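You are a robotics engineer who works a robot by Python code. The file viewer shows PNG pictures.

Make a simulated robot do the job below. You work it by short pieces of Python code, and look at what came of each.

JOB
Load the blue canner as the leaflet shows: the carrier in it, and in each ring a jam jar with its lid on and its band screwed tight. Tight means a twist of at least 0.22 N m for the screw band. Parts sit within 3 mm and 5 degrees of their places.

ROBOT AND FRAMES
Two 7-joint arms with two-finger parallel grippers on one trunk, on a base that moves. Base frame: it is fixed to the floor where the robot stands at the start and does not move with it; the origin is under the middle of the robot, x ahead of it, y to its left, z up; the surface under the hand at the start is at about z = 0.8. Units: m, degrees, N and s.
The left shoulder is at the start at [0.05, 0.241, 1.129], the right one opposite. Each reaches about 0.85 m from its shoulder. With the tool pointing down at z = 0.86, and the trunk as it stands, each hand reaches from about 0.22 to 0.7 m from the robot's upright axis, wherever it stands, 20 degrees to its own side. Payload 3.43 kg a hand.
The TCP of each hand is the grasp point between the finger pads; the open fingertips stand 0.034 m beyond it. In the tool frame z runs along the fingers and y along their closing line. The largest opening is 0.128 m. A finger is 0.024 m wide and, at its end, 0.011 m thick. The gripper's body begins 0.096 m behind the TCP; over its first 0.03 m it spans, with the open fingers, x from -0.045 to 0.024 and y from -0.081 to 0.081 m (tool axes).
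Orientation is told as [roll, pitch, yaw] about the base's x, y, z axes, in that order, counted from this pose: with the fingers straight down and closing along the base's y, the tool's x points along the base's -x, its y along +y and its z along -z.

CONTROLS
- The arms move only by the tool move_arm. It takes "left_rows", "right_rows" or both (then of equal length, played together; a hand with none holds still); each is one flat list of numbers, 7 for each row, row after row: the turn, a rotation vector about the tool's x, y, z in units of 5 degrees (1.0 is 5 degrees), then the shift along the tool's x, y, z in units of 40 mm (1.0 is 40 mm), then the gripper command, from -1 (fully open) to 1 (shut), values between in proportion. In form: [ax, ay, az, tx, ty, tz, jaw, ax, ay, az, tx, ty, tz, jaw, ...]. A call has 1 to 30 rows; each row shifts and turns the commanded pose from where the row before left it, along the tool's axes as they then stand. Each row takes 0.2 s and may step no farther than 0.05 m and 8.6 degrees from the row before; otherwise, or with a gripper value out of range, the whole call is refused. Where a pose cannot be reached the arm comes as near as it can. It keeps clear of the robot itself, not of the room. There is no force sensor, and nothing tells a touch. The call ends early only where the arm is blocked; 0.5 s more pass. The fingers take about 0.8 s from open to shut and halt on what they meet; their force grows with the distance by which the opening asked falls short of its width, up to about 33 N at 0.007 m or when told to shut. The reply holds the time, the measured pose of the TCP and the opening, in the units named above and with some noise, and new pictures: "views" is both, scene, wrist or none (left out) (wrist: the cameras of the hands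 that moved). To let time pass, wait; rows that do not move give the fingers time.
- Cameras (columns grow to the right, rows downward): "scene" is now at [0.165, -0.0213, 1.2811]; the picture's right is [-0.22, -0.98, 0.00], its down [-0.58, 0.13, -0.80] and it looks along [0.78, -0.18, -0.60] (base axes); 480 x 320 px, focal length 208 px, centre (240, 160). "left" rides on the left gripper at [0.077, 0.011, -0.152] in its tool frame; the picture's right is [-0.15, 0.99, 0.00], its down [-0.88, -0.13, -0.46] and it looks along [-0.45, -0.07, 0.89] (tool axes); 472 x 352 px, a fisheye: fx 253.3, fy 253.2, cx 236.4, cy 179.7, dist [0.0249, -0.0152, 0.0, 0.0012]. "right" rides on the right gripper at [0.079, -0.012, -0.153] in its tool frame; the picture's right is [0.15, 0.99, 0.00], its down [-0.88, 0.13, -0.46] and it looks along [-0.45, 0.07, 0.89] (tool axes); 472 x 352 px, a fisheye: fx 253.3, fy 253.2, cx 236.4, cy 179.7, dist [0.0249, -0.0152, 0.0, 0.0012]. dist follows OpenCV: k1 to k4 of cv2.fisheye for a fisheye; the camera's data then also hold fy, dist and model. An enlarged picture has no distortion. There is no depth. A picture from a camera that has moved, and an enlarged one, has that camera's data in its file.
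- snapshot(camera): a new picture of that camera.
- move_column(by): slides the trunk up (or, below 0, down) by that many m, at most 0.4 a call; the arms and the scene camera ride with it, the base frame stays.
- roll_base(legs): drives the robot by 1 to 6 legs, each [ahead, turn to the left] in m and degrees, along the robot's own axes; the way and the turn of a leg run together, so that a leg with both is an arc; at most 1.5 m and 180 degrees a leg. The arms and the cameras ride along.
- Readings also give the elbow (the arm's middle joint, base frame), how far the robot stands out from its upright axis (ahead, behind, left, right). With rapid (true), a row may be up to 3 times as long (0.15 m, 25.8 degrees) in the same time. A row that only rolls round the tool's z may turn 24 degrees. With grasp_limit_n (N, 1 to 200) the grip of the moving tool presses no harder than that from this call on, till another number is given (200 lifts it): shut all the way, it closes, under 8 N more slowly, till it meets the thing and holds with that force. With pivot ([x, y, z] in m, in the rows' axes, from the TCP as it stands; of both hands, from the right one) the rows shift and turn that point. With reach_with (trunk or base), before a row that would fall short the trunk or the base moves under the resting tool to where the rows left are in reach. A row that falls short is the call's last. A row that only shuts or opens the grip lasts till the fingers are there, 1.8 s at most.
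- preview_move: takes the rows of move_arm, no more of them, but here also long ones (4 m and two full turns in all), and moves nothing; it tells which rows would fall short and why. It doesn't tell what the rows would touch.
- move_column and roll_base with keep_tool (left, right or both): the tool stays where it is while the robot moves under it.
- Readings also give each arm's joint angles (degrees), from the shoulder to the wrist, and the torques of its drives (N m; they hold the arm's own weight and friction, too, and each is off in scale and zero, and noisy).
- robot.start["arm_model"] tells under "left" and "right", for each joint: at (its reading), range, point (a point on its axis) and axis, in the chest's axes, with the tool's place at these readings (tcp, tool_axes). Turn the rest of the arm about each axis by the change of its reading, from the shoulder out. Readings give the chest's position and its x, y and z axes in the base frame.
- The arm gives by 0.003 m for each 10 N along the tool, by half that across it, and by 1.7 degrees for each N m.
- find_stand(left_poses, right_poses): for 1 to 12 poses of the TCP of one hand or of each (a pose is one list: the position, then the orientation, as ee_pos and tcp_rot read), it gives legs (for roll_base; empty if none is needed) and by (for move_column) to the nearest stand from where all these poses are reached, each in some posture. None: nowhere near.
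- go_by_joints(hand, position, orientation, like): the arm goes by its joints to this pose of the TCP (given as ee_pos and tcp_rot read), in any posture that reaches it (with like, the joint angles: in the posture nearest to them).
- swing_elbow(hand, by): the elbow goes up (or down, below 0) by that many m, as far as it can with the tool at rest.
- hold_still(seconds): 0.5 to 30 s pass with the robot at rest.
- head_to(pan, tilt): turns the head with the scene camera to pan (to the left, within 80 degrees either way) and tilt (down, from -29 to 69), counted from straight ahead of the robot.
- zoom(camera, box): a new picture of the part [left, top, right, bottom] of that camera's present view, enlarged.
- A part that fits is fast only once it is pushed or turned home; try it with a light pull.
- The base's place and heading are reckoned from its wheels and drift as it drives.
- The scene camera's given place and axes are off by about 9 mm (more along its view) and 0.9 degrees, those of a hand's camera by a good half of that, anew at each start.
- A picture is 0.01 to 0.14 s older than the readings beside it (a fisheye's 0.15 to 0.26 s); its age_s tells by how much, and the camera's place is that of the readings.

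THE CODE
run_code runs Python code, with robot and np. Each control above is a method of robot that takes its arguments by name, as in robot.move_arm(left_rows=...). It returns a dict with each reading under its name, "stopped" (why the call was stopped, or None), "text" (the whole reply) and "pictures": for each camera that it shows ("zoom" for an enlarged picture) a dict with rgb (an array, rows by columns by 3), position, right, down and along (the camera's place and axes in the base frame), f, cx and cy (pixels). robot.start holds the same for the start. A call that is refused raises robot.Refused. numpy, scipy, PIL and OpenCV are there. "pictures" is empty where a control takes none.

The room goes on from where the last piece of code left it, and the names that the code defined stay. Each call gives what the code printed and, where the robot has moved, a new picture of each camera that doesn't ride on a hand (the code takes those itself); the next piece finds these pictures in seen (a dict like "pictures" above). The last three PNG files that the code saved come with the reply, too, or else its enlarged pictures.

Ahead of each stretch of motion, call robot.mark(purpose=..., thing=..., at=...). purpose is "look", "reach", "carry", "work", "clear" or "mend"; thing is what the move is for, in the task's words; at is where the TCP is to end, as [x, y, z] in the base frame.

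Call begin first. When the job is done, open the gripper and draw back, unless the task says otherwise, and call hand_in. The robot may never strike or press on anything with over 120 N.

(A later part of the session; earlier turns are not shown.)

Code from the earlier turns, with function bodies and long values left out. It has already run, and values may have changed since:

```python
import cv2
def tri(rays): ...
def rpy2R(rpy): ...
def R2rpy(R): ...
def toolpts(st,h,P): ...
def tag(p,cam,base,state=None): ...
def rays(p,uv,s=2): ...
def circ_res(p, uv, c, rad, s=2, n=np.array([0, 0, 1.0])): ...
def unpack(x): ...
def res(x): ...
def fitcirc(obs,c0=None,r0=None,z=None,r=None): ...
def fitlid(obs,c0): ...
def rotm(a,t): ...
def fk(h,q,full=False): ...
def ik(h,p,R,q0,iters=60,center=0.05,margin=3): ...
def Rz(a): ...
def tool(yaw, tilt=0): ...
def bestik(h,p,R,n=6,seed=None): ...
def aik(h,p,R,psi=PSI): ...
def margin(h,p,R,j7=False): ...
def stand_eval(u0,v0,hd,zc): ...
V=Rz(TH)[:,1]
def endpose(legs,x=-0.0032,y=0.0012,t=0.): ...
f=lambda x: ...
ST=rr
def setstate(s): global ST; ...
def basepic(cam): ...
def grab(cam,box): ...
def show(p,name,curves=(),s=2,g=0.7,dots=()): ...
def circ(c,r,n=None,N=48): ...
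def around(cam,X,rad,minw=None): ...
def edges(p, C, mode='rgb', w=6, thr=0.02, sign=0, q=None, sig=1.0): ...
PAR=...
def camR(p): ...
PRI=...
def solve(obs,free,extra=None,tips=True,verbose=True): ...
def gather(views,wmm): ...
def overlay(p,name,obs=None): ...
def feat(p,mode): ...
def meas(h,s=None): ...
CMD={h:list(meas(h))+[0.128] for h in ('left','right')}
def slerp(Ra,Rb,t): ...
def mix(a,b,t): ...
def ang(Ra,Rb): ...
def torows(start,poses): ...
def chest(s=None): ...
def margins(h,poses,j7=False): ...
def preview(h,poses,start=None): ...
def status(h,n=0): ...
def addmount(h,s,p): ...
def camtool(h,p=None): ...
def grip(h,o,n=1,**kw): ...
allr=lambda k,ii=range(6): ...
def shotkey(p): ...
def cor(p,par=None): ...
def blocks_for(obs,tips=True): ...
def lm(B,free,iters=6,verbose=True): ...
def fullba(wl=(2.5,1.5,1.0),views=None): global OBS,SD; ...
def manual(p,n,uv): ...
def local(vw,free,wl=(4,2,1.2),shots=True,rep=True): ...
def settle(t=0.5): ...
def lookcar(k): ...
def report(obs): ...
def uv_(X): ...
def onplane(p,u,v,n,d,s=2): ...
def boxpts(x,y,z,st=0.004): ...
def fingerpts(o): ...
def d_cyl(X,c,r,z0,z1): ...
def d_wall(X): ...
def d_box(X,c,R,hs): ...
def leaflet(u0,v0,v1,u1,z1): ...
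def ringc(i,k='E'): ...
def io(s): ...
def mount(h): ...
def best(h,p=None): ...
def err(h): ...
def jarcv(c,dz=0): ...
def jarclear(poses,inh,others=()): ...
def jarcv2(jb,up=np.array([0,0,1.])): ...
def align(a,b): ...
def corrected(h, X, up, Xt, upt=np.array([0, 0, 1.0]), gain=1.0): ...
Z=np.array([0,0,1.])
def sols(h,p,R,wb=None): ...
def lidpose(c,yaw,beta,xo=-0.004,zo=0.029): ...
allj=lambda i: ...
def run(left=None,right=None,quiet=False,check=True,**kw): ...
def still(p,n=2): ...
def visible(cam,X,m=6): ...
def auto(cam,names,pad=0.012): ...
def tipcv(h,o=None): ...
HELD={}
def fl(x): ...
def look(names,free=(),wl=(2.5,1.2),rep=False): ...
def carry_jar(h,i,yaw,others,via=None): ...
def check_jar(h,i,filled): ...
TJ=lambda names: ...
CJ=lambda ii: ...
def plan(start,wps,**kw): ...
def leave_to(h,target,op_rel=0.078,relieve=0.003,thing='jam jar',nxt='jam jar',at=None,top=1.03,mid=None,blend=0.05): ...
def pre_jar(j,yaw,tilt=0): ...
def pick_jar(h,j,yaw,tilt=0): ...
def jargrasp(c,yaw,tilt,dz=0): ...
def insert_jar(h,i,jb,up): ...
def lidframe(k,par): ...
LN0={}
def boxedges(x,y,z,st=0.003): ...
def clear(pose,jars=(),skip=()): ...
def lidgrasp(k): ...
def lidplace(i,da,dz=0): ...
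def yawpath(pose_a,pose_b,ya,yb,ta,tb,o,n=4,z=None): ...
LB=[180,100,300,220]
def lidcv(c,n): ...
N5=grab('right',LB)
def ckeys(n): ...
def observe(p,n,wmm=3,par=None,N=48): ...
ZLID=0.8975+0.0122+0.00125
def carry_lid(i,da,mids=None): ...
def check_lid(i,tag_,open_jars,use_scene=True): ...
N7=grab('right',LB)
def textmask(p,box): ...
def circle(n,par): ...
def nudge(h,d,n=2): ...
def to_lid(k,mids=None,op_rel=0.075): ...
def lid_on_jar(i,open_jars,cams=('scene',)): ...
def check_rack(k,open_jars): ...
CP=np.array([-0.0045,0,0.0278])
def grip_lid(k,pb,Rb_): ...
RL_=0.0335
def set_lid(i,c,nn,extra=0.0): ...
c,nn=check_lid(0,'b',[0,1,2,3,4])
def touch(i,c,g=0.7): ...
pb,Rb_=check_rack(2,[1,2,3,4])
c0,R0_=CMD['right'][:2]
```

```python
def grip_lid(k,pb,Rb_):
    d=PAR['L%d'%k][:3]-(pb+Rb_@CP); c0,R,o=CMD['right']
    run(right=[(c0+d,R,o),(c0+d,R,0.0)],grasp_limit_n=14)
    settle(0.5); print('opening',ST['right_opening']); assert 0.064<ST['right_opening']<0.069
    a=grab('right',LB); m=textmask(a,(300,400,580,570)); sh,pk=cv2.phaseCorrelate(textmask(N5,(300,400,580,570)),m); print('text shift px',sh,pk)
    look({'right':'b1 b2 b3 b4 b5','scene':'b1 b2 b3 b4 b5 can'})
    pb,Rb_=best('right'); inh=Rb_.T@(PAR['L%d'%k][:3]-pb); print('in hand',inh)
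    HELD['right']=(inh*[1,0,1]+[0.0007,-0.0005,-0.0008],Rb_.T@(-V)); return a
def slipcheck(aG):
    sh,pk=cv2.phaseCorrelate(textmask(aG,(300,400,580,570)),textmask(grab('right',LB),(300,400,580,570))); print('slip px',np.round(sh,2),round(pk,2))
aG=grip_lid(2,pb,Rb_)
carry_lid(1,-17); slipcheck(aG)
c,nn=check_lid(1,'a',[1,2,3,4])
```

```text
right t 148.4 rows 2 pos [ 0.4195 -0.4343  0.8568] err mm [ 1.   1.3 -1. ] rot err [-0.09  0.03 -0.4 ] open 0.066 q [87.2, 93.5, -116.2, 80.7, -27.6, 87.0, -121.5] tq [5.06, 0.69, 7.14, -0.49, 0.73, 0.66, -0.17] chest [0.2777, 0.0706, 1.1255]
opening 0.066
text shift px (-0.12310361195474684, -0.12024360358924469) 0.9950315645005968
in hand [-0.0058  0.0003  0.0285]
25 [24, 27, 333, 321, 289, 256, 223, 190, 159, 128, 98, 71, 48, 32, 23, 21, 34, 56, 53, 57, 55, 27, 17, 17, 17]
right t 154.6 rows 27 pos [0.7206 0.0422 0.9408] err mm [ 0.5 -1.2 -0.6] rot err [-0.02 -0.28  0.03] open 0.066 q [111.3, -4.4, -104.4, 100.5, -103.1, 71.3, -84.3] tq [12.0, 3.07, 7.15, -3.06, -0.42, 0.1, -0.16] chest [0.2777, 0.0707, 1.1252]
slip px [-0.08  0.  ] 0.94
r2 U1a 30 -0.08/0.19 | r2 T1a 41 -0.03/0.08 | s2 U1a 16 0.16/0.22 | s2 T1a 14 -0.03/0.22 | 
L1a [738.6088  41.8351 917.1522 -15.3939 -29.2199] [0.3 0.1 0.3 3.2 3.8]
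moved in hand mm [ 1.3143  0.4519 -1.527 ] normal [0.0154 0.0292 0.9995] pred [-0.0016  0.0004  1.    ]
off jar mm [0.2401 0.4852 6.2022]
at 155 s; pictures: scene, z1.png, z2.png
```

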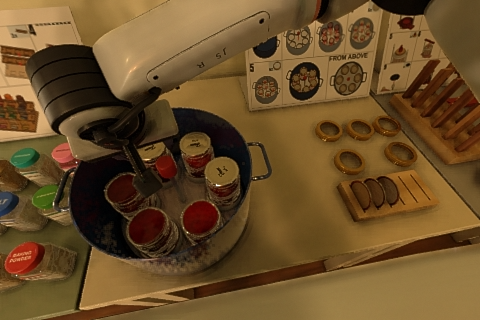

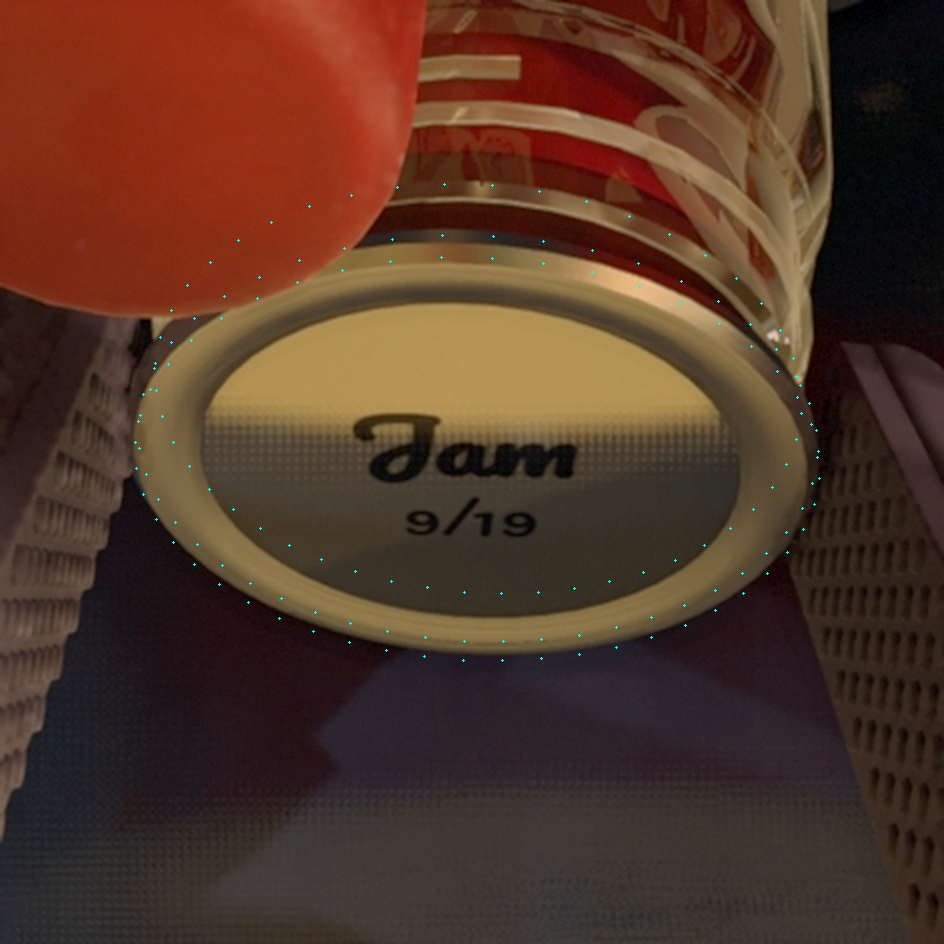

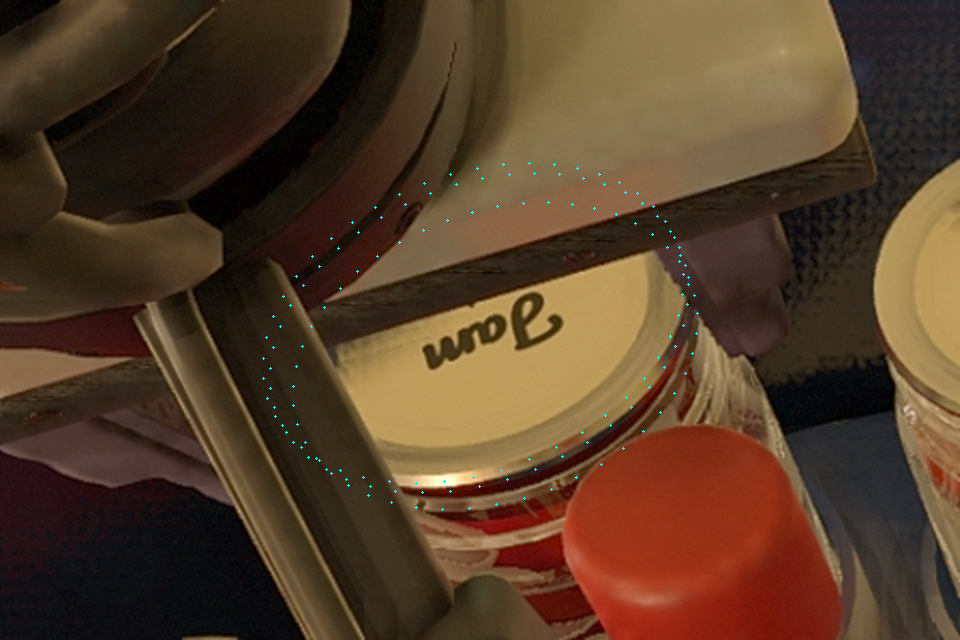

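```python
PAR['pg']=np.array([0.0265,0.0005])
_circle4=circle
def circle(n,par):
    if n[0]=='P':
        c,nn=lidframe('L'+n[1:],par); return c+nn*par['pg'][1],par['pg'][0],nn
    return _circle4(n,par)
_ck4=ckeys
def ckeys(n): return ['L'+n[1:],'pg'] if n[0]=='P' else _ck4(n)
_obs4=observe
def observe(p,n,wmm=3,par=None,N=48):
    if n[0]=='P':
        par=par or PAR; cc=circle(n,par); q=cor(p,par); pxmm=p['f']/np.linalg.norm(cc[0]-q['position'])/1000
        return edges(p,circ(*cc,N=72),'rgb',w=max(1.5,wmm*pxmm),thr=0.015,sign=0,q=q)
    return _obs4(p,n,wmm,par,N)
LN0['Lref']=Z.copy(); PAR['Lref']=PAR['L5a'].copy()
vw=[(N7,'Uref Tref Pref')]
local(vw,['Lref','pg'],wl=(1.5,0.8,0.5),shots=False)
show(N7,'z3.png',[circ(*circle('Pref',PAR)),circ(*circle('Uref',PAR))])
pb_,Rb2=best('right',N7 | {'position':N7['position']}); print('ref in hand',Rb2.T@(PAR['Lref'][:3]-pb_))
def check_lid(i,tag_,open_jars,zfix=None):
    h='right'; inh,inup=HELD[h]; js=' '.join('j%d'%k for k in open_jars if k!=i)+' '+' '.join('T%dz'%k for k in range(6) if 'L%dz'%k in PAR and k not in open_jars)
    vw=look({'right':'can '+js,'scene':'can '+js})
    pb,Rb_=best(h); k='L%d%s'%(i,tag_); LN0[k]=Z.copy(); n0=Rb_@inup; e1=np.cross(Z,[0,1.,0]); e2=np.cross(Z,e1)
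    PAR[k]=np.r_[pb+Rb_@inh,n0@e1,n0@e2]; PRI[k]=(PAR[k].copy(),np.array([.001,.001,.001,.04,.04])); c0=PAR[k][:3].copy()
    nm='U%s T%s P%s'%(k[1:],k[1:],k[1:]); a=around('right',c0,0.045); b=around('scene',c0,0.05)
    ob=local([(a,nm),(b,nm)],[k],wl=(1.5,0.8,0.5),shots=False,rep=True)
    c,nn=lidframe(k,PAR); print('moved in hand mm',(c-c0)*1000,'normal',nn,'pred',n0); print('off jar mm',(c-np.r_[PAR['j%d'%i][:2],ZLID])*1000)
    cv=[circ(c,RL_,nn),circ(*circle('P'+k[1:],PAR))]; j=PAR['j%d'%i]; cv+=[circ(np.r_[j[:2],0.884],0.0357)]
    show(a,'z1.png',cv); show(b,'z2.png',cv)
    return c,nn
c,nn=check_lid(1,'a',[1,2,3,4])
```

```text
r2 Uref 30 0.00/0.06 | r2 Tref 39 0.04/0.14 | r2 Pref 71 -0.02/0.04 | 
Lref [616.1018 -66.1513 919.3637  -6.0122  12.8638] [0.1 0.4 0.3 3.3 3.3]
pg [25.9959  0.3414] [0.1 0.1]
ref in hand [-0.0038 -0.0009  0.026 ]
r2 U1a 23 -0.02/0.06 | r2 T1a 40 0.01/0.09 | r2 P1a 71 0.03/0.06 | s2 U1a 20 0.03/0.09 | s2 T1a 11 -0.07/0.28 | s2 P1a 41 -0.14/0.18 | 
L1a [736.3276  41.059  918.8436 -25.83    -9.7279] [0.3 0.1 0.2 2.6 3.1]
moved in hand mm [-0.5974 -0.177  -0.2921] normal [0.0258 0.0097 0.9996] pred [-0.0001  0.0011  1.    ]
off jar mm [-2.0412 -0.2909  7.8936]
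at 155 s; pictures: z3.png, z1.png, z2.png
```

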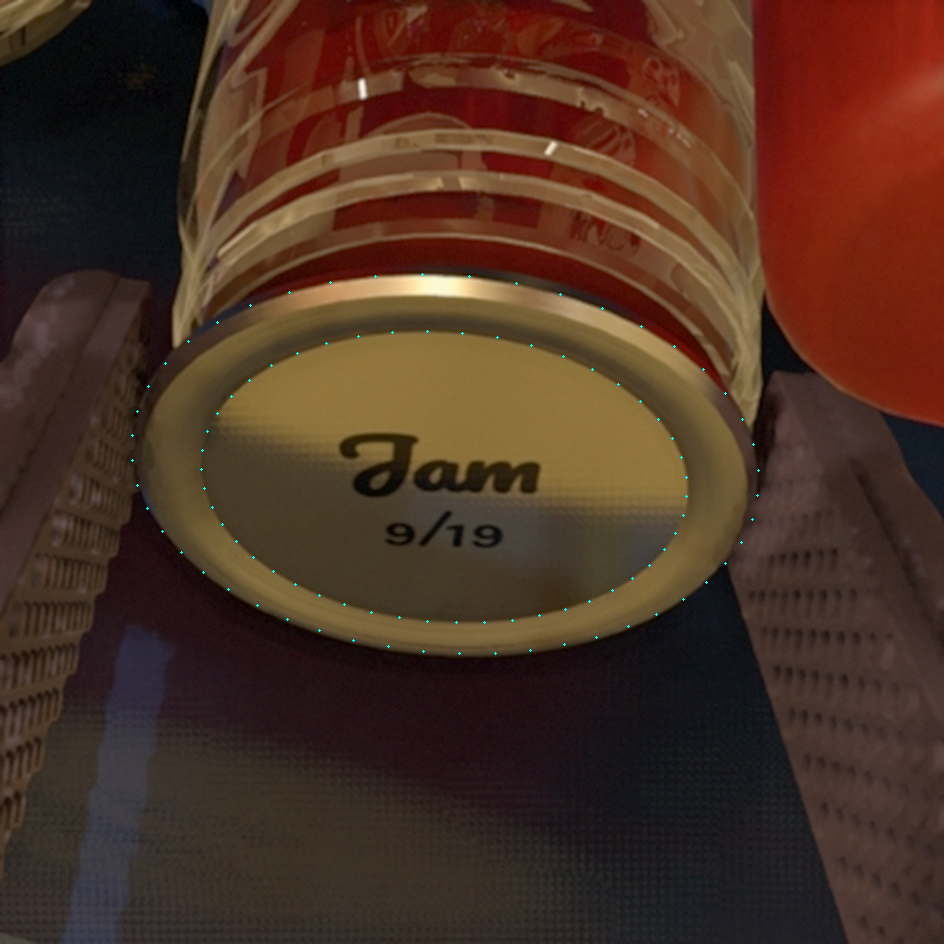

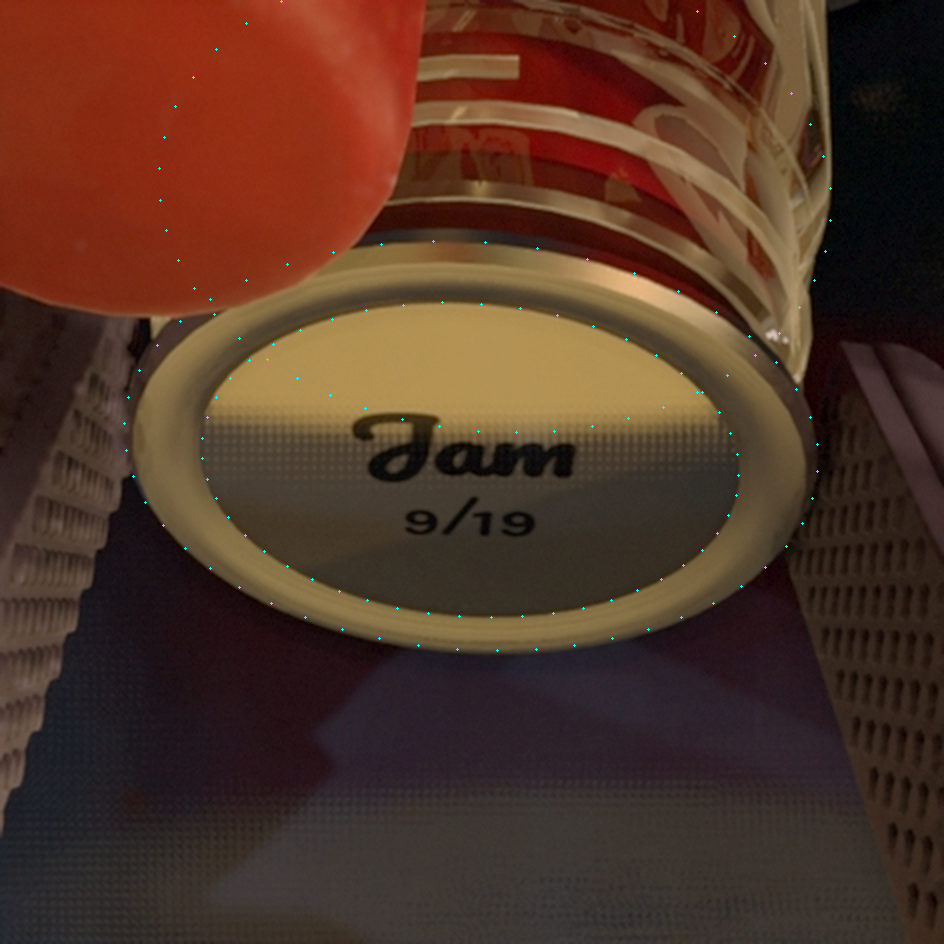

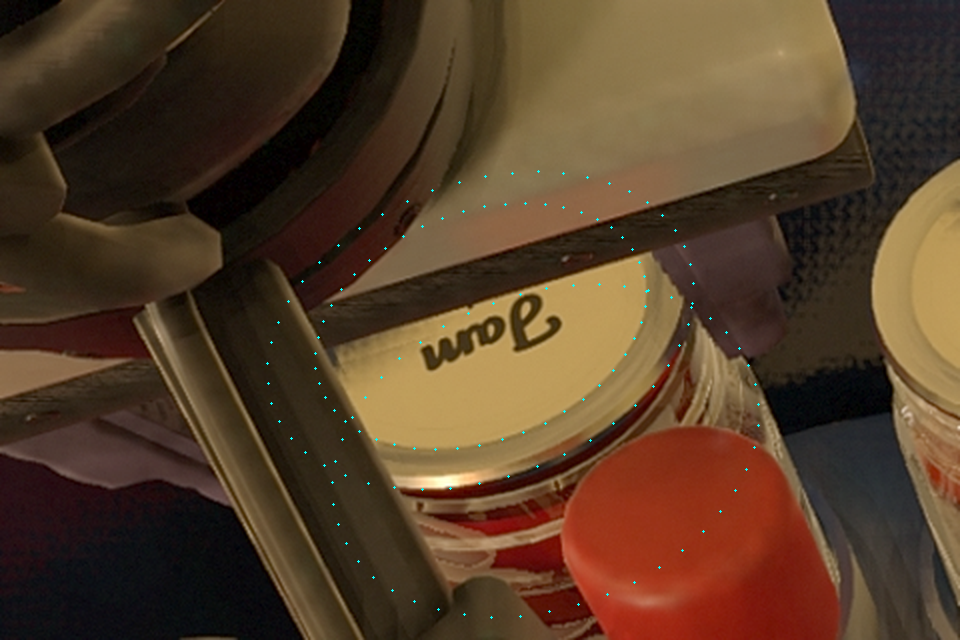

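```python
PAR['rl']=np.array([0.0334,0.0,0.0003])
_circle5=circle
def circle(n,par):
    if n[0] in 'UT':
        c,nn=lidframe('L'+n[1:],par); return c+nn*par['rl'][1 if n[0]=='U' else 2],par['rl'][0],nn
    return _circle5(n,par)
_ck5=ckeys
def ckeys(n): return ['L'+n[1:],'rl'] if n[0] in 'UT' else _ck5(n)
PRI['rl']=(np.array([0.0334,0,0.0003]),np.array([0.0005,0.00005,0.0003])); PRI['pg']=(np.array([0.026,0.0003]),np.array([0.001,0.0005]))
look({'left':'can j1 j2 j3 j4'})
vw=[]
for i in (5,0):
    PRI['L%dz'%i]=(np.r_[PAR['j%d'%i][:2],ZLID-0.0002,0,0],np.array([.003,.003,.0004,.01,.01]))
    for cam in ('scene','right','left'):
        if visible(cam,PAR['L%dz'%i][:3]): vw.append((around(cam,PAR['L%dz'%i][:3],0.045),'U%dz T%dz P%dz'%(i,i,i)))
PRI['Lref']=(np.r_[pb_+Rb2@np.array([-0.00465,-0.0006,0.02715]),0,0],np.array([.0005,.0005,.0005,.03,.03]))
local(vw+[(N7,'Uref Tref Pref')],['L5z','L0z','Lref','pg','rl'],wl=(1.2,0.6,0.4),shots=False)
print('ref in hand',Rb2.T@(PAR['Lref'][:3]-pb_))
c,nn=check_lid(1,'a',[1,2,3,4])
```

```text
s2 U5z 18 0.05/0.10 | s2 T5z 30 -0.19/0.19 | s2 P5z 50 0.06/0.08 | r2 U5z 18 0.11/0.27 | r2 T5z 37 0.05/0.07 | r2 P5z 58 -0.06/0.15 | s2 U0z 23 -0.01/0.04 | s2 T0z 32 -0.00/0.11 | s2 P0z 63 0.09/0.11 | r2 U0z 23 -0.01/0.07 | r2 T0z 34 0.03/0.11 | r2 P0z 60 -0.02/0.06 | l2 U0z 10 0.15/0.29 | l2 T0z 26 -0.22/0.22 | l2 P0z 31 -0.22/0.28 | r2 Uref 24 0.02/0.06 | r2 Tref 39 0.04/0.08 | r2 Pref 72 -0.00/0.06 | 
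L5z [617.2523 -67.0638 911.1494   0.8996 -11.9825] [0.1 0.1 0.2 2.3 2.8]
L0z [708.0642 -47.8499 910.7055   7.209   -4.1277] [0.1 0.1 0.1 2.6 2.7]
Lref [616.13   -67.1747 918.4816  -7.6412  10.7057] [0.1 0.3 0.2 3.2 3.3]
pg [26.0875  0.4595] [0.  0.1]
rl [33.5339 -0.0051  0.4987] [0.1 0.  0.2]
ref in hand [-0.0042 -0.0008  0.0273]
r2 U1a 26 -0.02/0.08 | r2 T1a 40 0.02/0.09 | r2 P1a 72 0.02/0.07 | s2 U1a 20 0.01/0.11 | s2 T1a 11 -0.07/0.17 | s2 P1a 38 -0.09/0.13 | 
L1a [736.6175  41.0409 918.5529 -28.4317  -9.8115] [0.3 0.1 0.2 2.6 3.1]
moved in hand mm [-0.354  -0.2068 -0.588 ] normal [0.0284 0.0098 0.9995] pred [-0.0002  0.001   1.    ]
off jar mm [-1.7512 -0.309   7.6029]
at 155 s; pictures: z1.png, z2.png
```

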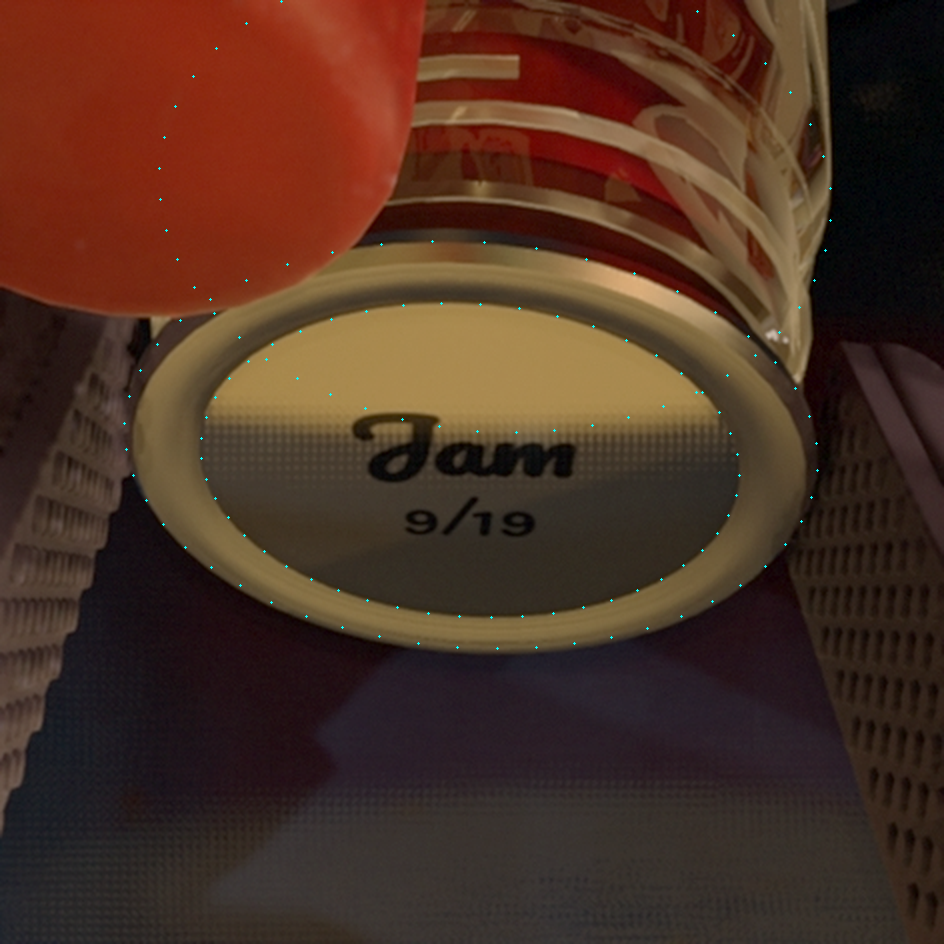

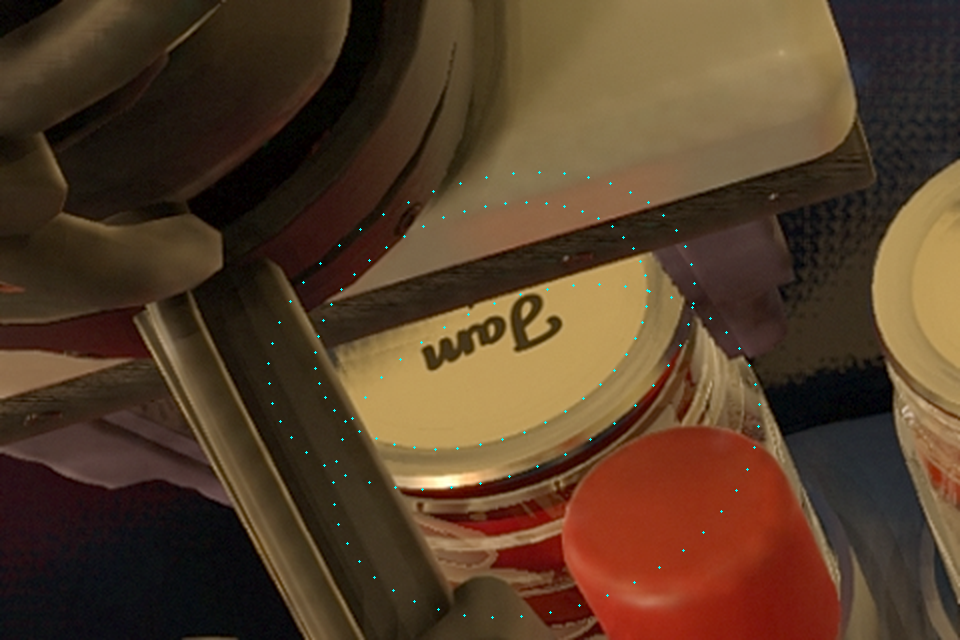

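```python
def set_lid(i,c,nn):
    h='right'; pb,Rb_=best(h); HELD[h]=(Rb_.T@(c-pb),Rb_.T@nn); tg=np.r_[PAR['j%d'%i][:2],ZLID]; e=pb-CMD[h][0]
    pt,Rt=corrected(h,c,nn,tg+0.004*Z,gain=0.75); pt=pt+0.4*(e-np.array([-0.0002,0.0003,-0.0004]))
    run(right=still([(pt,Rt,0),(pt-0.002*Z,Rt,0),(pt-0.003*Z,Rt,0)]))
set_lid(1,c,nn)
c,nn=check_lid(1,'b',[1,2,3,4])
```

```text
right t 155.7 rows 5 pos [0.7217 0.0432 0.9329] err mm [ 0.8 -0.1 -1.3] rot err [-0.19 -0.08 -0.06] open 0.066 q [110.7, -4.7, -105.4, 101.0, -105.2, 70.5, -82.5] tq [12.42, 3.11, 8.03, -2.94, -0.38, -0.1, -0.17] chest [0.2777, 0.0706, 1.1252]
r2 U1b 18 0.02/0.07 | r2 T1b 41 0.03/0.09 | r2 P1b 69 0.00/0.06 | s2 U1b 19 -0.05/0.13 | s2 T1b 11 0.06/0.27 | s2 P1b 38 -0.05/0.13 | 
L1b [738.886   41.7399 912.7581 -10.0755  -7.0213] [0.3 0.1 0.2 2.5 3.3]
moved in hand mm [-0.0331  0.1575  0.123 ] normal [0.0101 0.007  0.9999] pred [0.0096 0.0047 0.9999]
off jar mm [0.5172 0.39   1.8081]
at 156 s; pictures: scene, z1.png, z2.png
```

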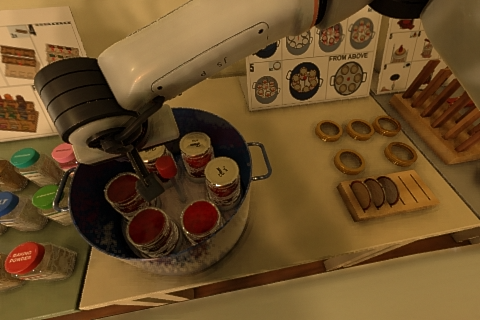

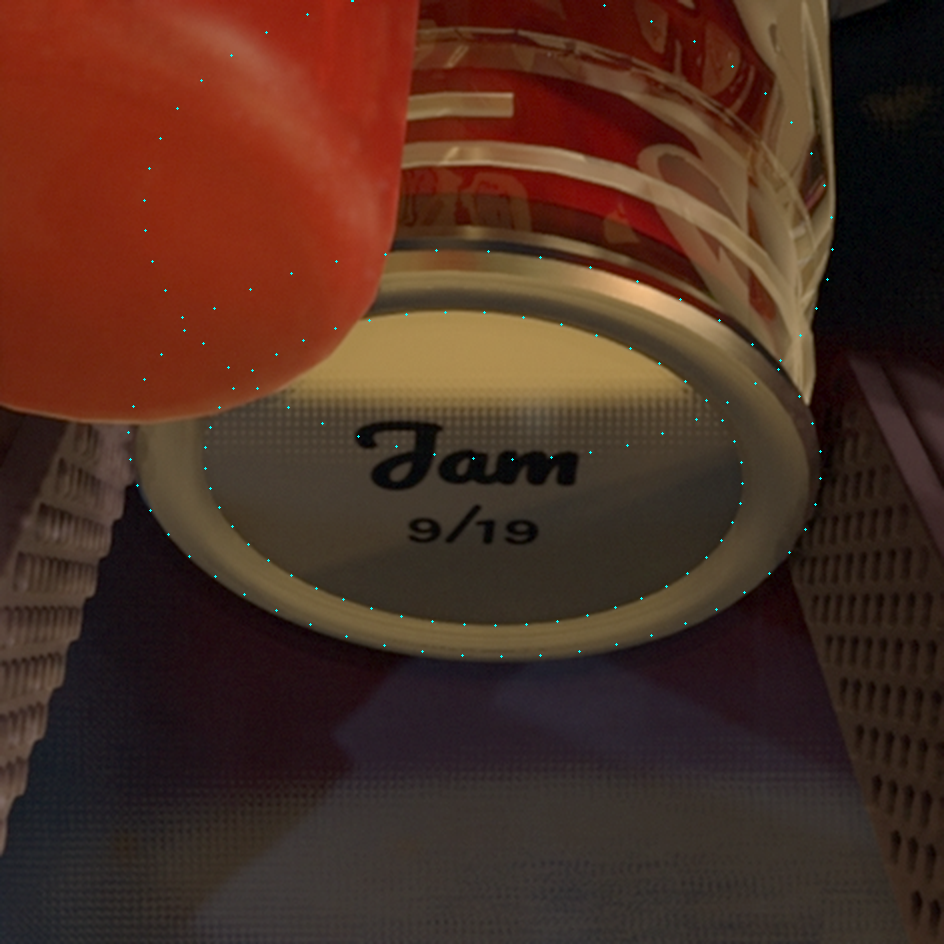

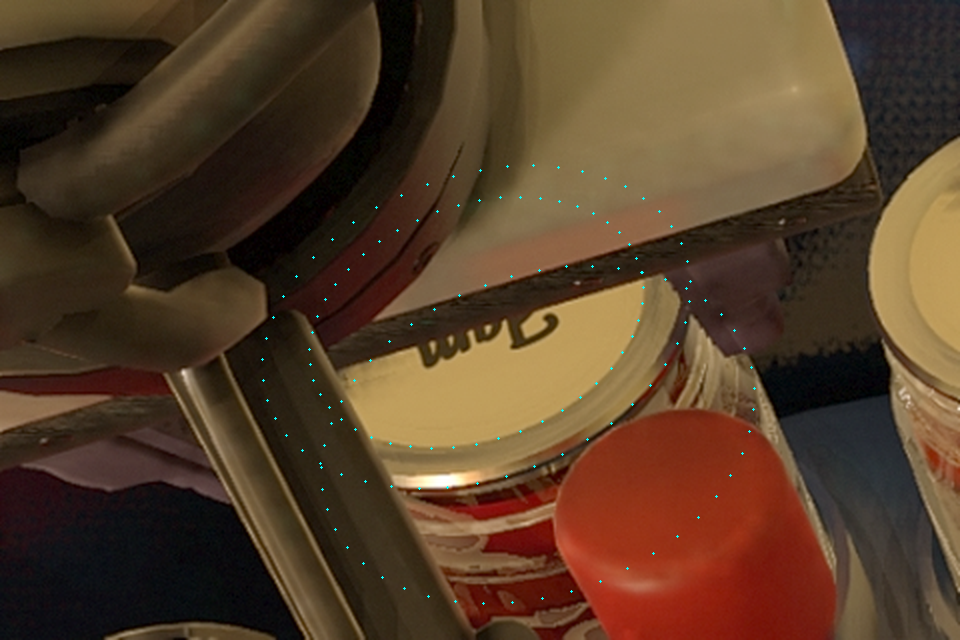

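```python
def lid_on_jar(i,cams=('scene','left')):
    k='L%dz'%i; LN0[k]=Z.copy(); PAR[k]=np.r_[PAR['j%d'%i][:2],ZLID,0,0]; PRI[k]=(PAR[k].copy(),np.array([.003,.003,.0004,.02,.02]))
    nm='U%dz T%dz P%dz'%(i,i,i); vw=[(around(c_,PAR[k][:3],0.05),nm) for c_ in cams if visible(c_,PAR[k][:3])]
    local(vw,[k],wl=(2,1,0.6),shots=False,rep=True); c,nn=lidframe(k,PAR); print('lid',i,'off jar mm',(c-np.r_[PAR['j%d'%i][:2],ZLID])*1000,nn)
    j=PAR['j%d'%i]; show(vw[0][0],'z1.png',[circ(c,RL_,nn)]+[circ(np.r_[j[:2],0.872+0.0122],0.0357),circ(np.r_[j[:2],0.85],0.0357)])
touch(1,c)
to_lid(3)
pb,Rb_=check_rack(3,[2,3,4]); lid_on_jar(1)
```

```text
right t 156.3 rows 2 pos [0.7217 0.0432 0.9325] err mm [1.1 0.1 0.1] rot err [-0.38 -0.27 -0.17] open 0.066 q [110.7, -4.8, -105.5, 101.0, -105.5, 70.5, -82.4] tq [10.45, 2.24, 5.95, -2.78, -0.1, -0.05, -0.1] chest [0.2775, 0.0706, 1.1253]
24 [20, 20, 99, 99, 99, 99, 39, 21, 18, 30, 36, 99, 99, 99, 99, 99, 99, 99, 99, 99, 99, 35, 24, 23]
right t 162.4 rows 26 pos [ 0.432  -0.4039  0.8587] err mm [ 2.1  0.7 -2.1] rot err [ 0.08 -0.08  0.11] open 0.0863 q [84.3, 94.5, -112.8, 88.1, -28.3, 82.0, -118.3] tq [5.34, 2.44, 7.46, 0.5, 0.64, 0.47, -0.12] chest [0.2777, 0.0707, 1.1259]
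lid centre in hand [-0.0079 -0.0024  0.028 ]
s2 U1z 29 0.00/0.22 | s2 T1z 34 0.02/0.06 | s2 P1z 68 0.11/0.16 | l2 U1z 25 0.11/0.29 | l2 T1z 35 -0.12/0.13 | l2 P1z 56 0.15/0.15 | 
L1z [740.0466  41.8405 910.9553 -12.2277 -12.7716] [0.1 0.1 0.1 4.4 4.6]
lid 1 off jar mm [1.6779 0.4907 0.0053] [0.0122 0.0128 0.9998]
at 162 s; pictures: scene, z2.png, z3.png, z1.png
```

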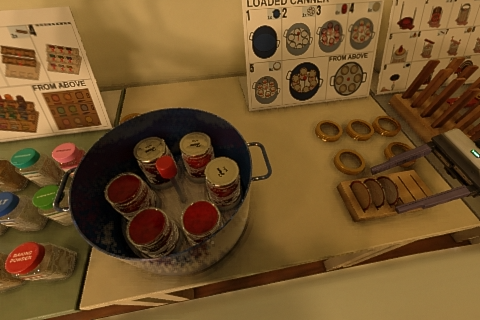

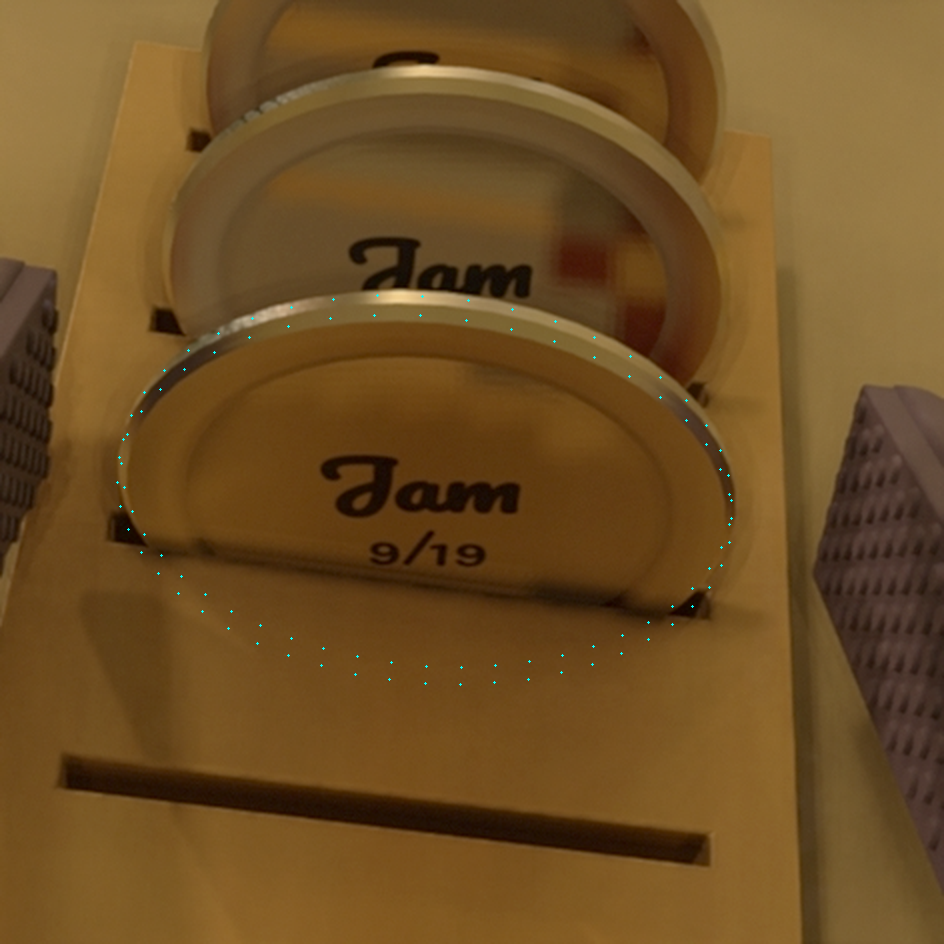

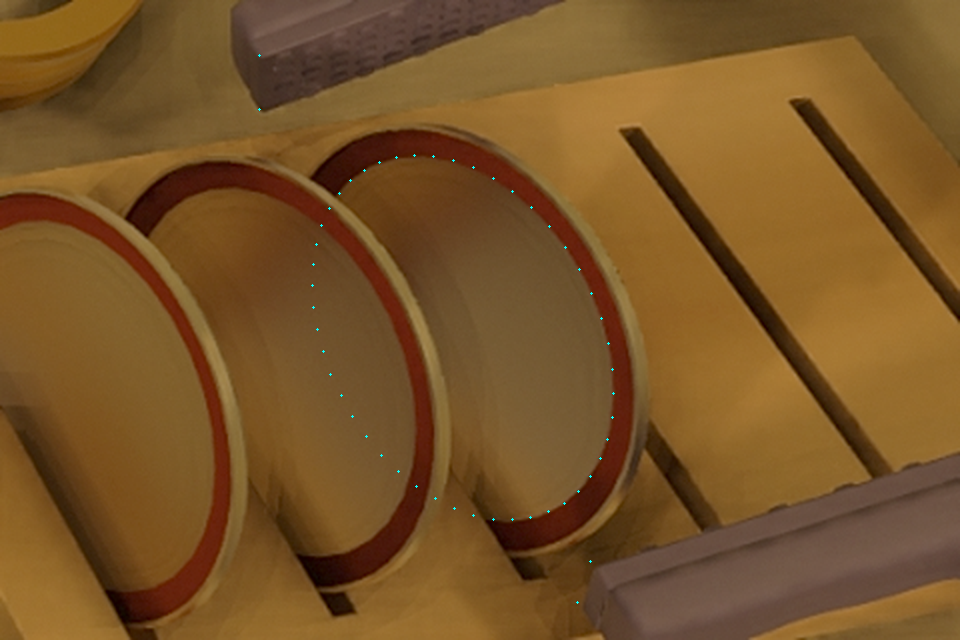

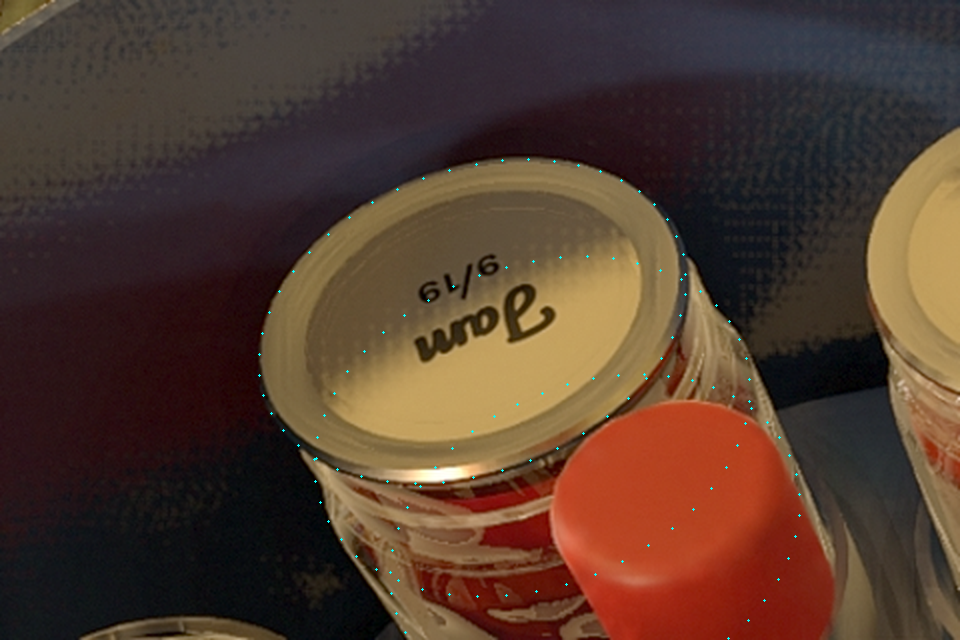

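```python
open_jars=[2,3,4]
pb,Rb_=check_rack(3,open_jars)
show(grab('scene'),'z1.png',[])
print(CMD['right'][0],CMD['right'][2], CP)
```

```text
lid centre in hand [-0.008  -0.0023  0.0282]
Traceback (most recent call last):
  File "code95", line 3, in <module>
    show(grab('scene'),'z1.png',[])
         ~~~~^^^^^^^^^
TypeError: grab() missing 1 required positional argument: 'box'
at 162 s; pictures: z2.png, z3.png
```

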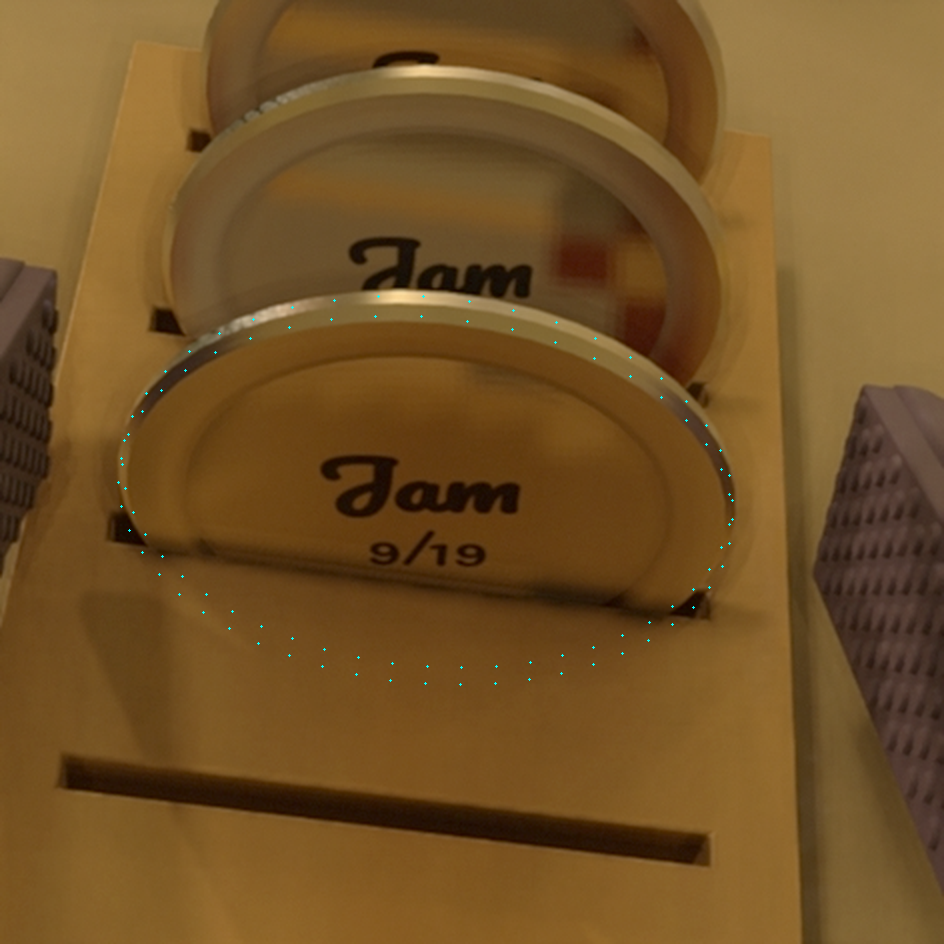

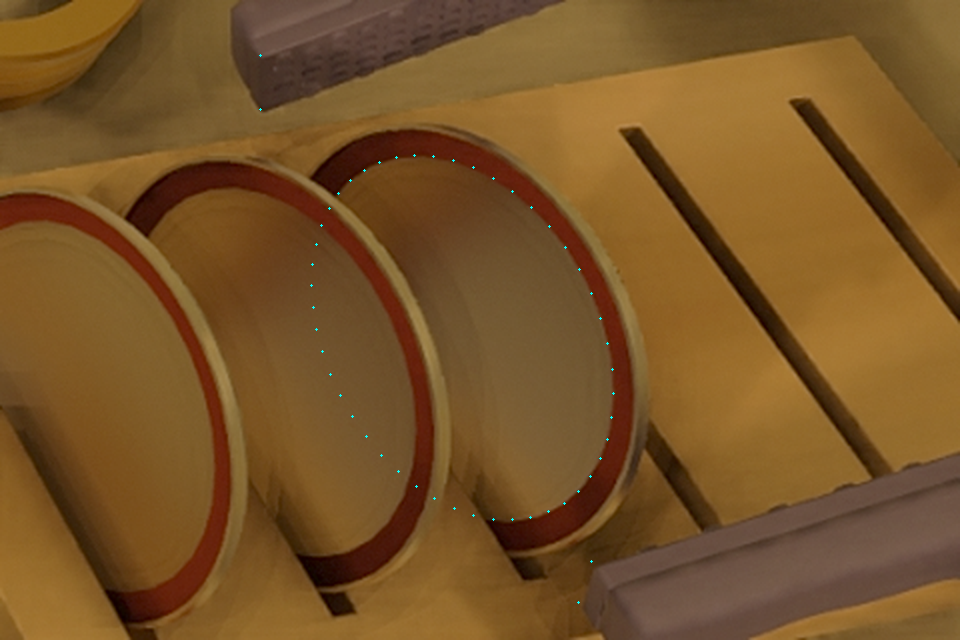

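```python
aG=grip_lid(3,pb,Rb_); carry_lid(2,-18); slipcheck(aG); c,nn=check_lid(2,'a',open_jars)
```

```text
right t 164.1 rows 2 pos [ 0.4291 -0.405   0.8554] err mm [ 1.8  0.2 -2.2] rot err [-0.05 -0.14 -0.36] open 0.0664 q [83.9, 94.9, -113.1, 88.1, -28.1, 81.6, -118.9] tq [4.89, 2.28, 7.27, 0.12, 0.75, 0.58, -0.18] chest [0.2777, 0.0706, 1.1259]
opening 0.0664
text shift px (0.6386527758234593, -5.67394567733848) 0.9257994406090843
in hand [-0.0048  0.0001  0.0286]
31 [27, 35, 301, 292, 266, 240, 215, 189, 164, 139, 115, 91, 69, 48, 29, 16, 12, 9, 17, 39, 32, 29, 26, 24, 33, 53, 54, 27, 21, 21, 21]
right t 171.7 rows 33 pos [0.666  0.0958 0.9393] err mm [ 1.2 -0.3 -2.6] rot err [ 0.04 -0.14  0.03] open 0.0664 q [104.8, 6.6, -99.6, 107.9, -94.3, 51.8, -147.0] tq [13.22, 1.0, 8.74, -2.34, -0.08, -0.37, -0.19] chest [0.2771, 0.0707, 1.1252]
slip px [-0.01 -0.01] 0.88
r2 U2a 30 0.02/0.17 | r2 T2a 38 -0.00/0.04 | r2 P2a 72 0.04/0.09 | s2 U2a 15 -0.18/0.24 | s2 T2a 7 0.08/0.08 | s2 P2a 9 -0.10/0.24 | 
L2a [675.8637 109.9275 916.5172   2.9531 -19.5168] [0.1 0.1 0.1 3.  2.6]
moved in hand mm [ 0.5883  0.6891 -1.7817] normal [-0.003   0.0195  0.9998] pred [-0.0052  0.0024  1.    ]
off jar mm [ 0.4698 -0.0029  5.5672]
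at 172 s; pictures: scene, z1.png, z2.png
```

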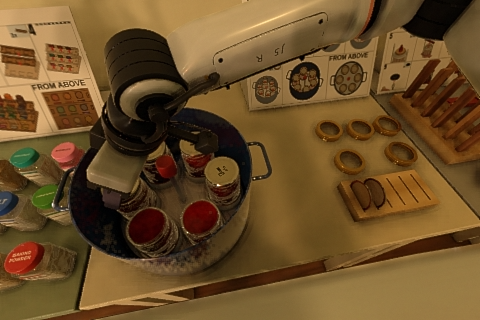

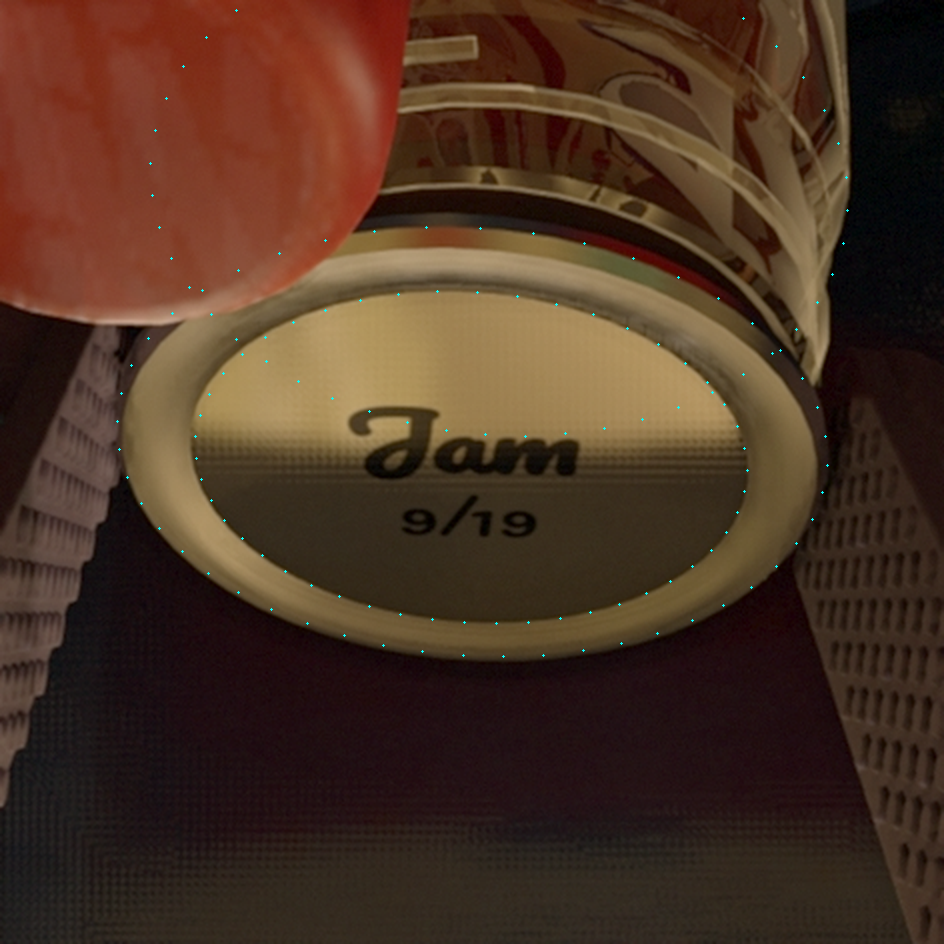

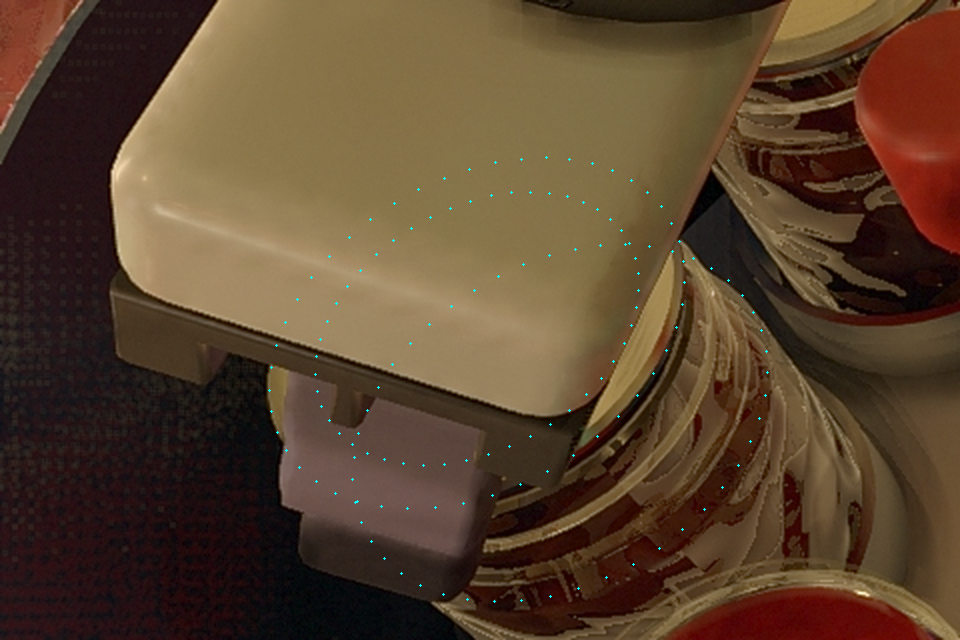

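```python
set_lid(2,c,nn); c,nn=check_lid(2,'b',open_jars)
```

```text
right t 172.8 rows 5 pos [0.6642 0.0942 0.9351] err mm [-0.2 -1.1 -1.6] rot err [-0.27 -0.23 -0.07] open 0.0664 q [104.0, 7.2, -100.0, 108.3, -95.1, 50.9, -146.9] tq [12.8, 2.26, 8.57, -1.88, -0.1, -0.46, -0.2] chest [0.2771, 0.0707, 1.1252]
r2 U2b 18 0.01/0.09 | r2 T2b 39 -0.01/0.03 | r2 P2b 65 -0.07/0.08 | s2 U2b 14 0.27/0.36 | s2 T2b 8 0.22/0.29 | s2 P2b 11 0.12/0.28 | 
L2b [675.6332 108.6876 911.642    3.9856  -9.9145] [0.1 0.1 0.1 3.  2.8]
moved in hand mm [-0.1821 -0.0217  0.0986] normal [-0.004   0.0099  0.9999] pred [0.0004 0.0072 1.    ]
off jar mm [ 0.2393 -1.2428  0.692 ]
at 173 s; pictures: scene, z1.png, z2.png
```

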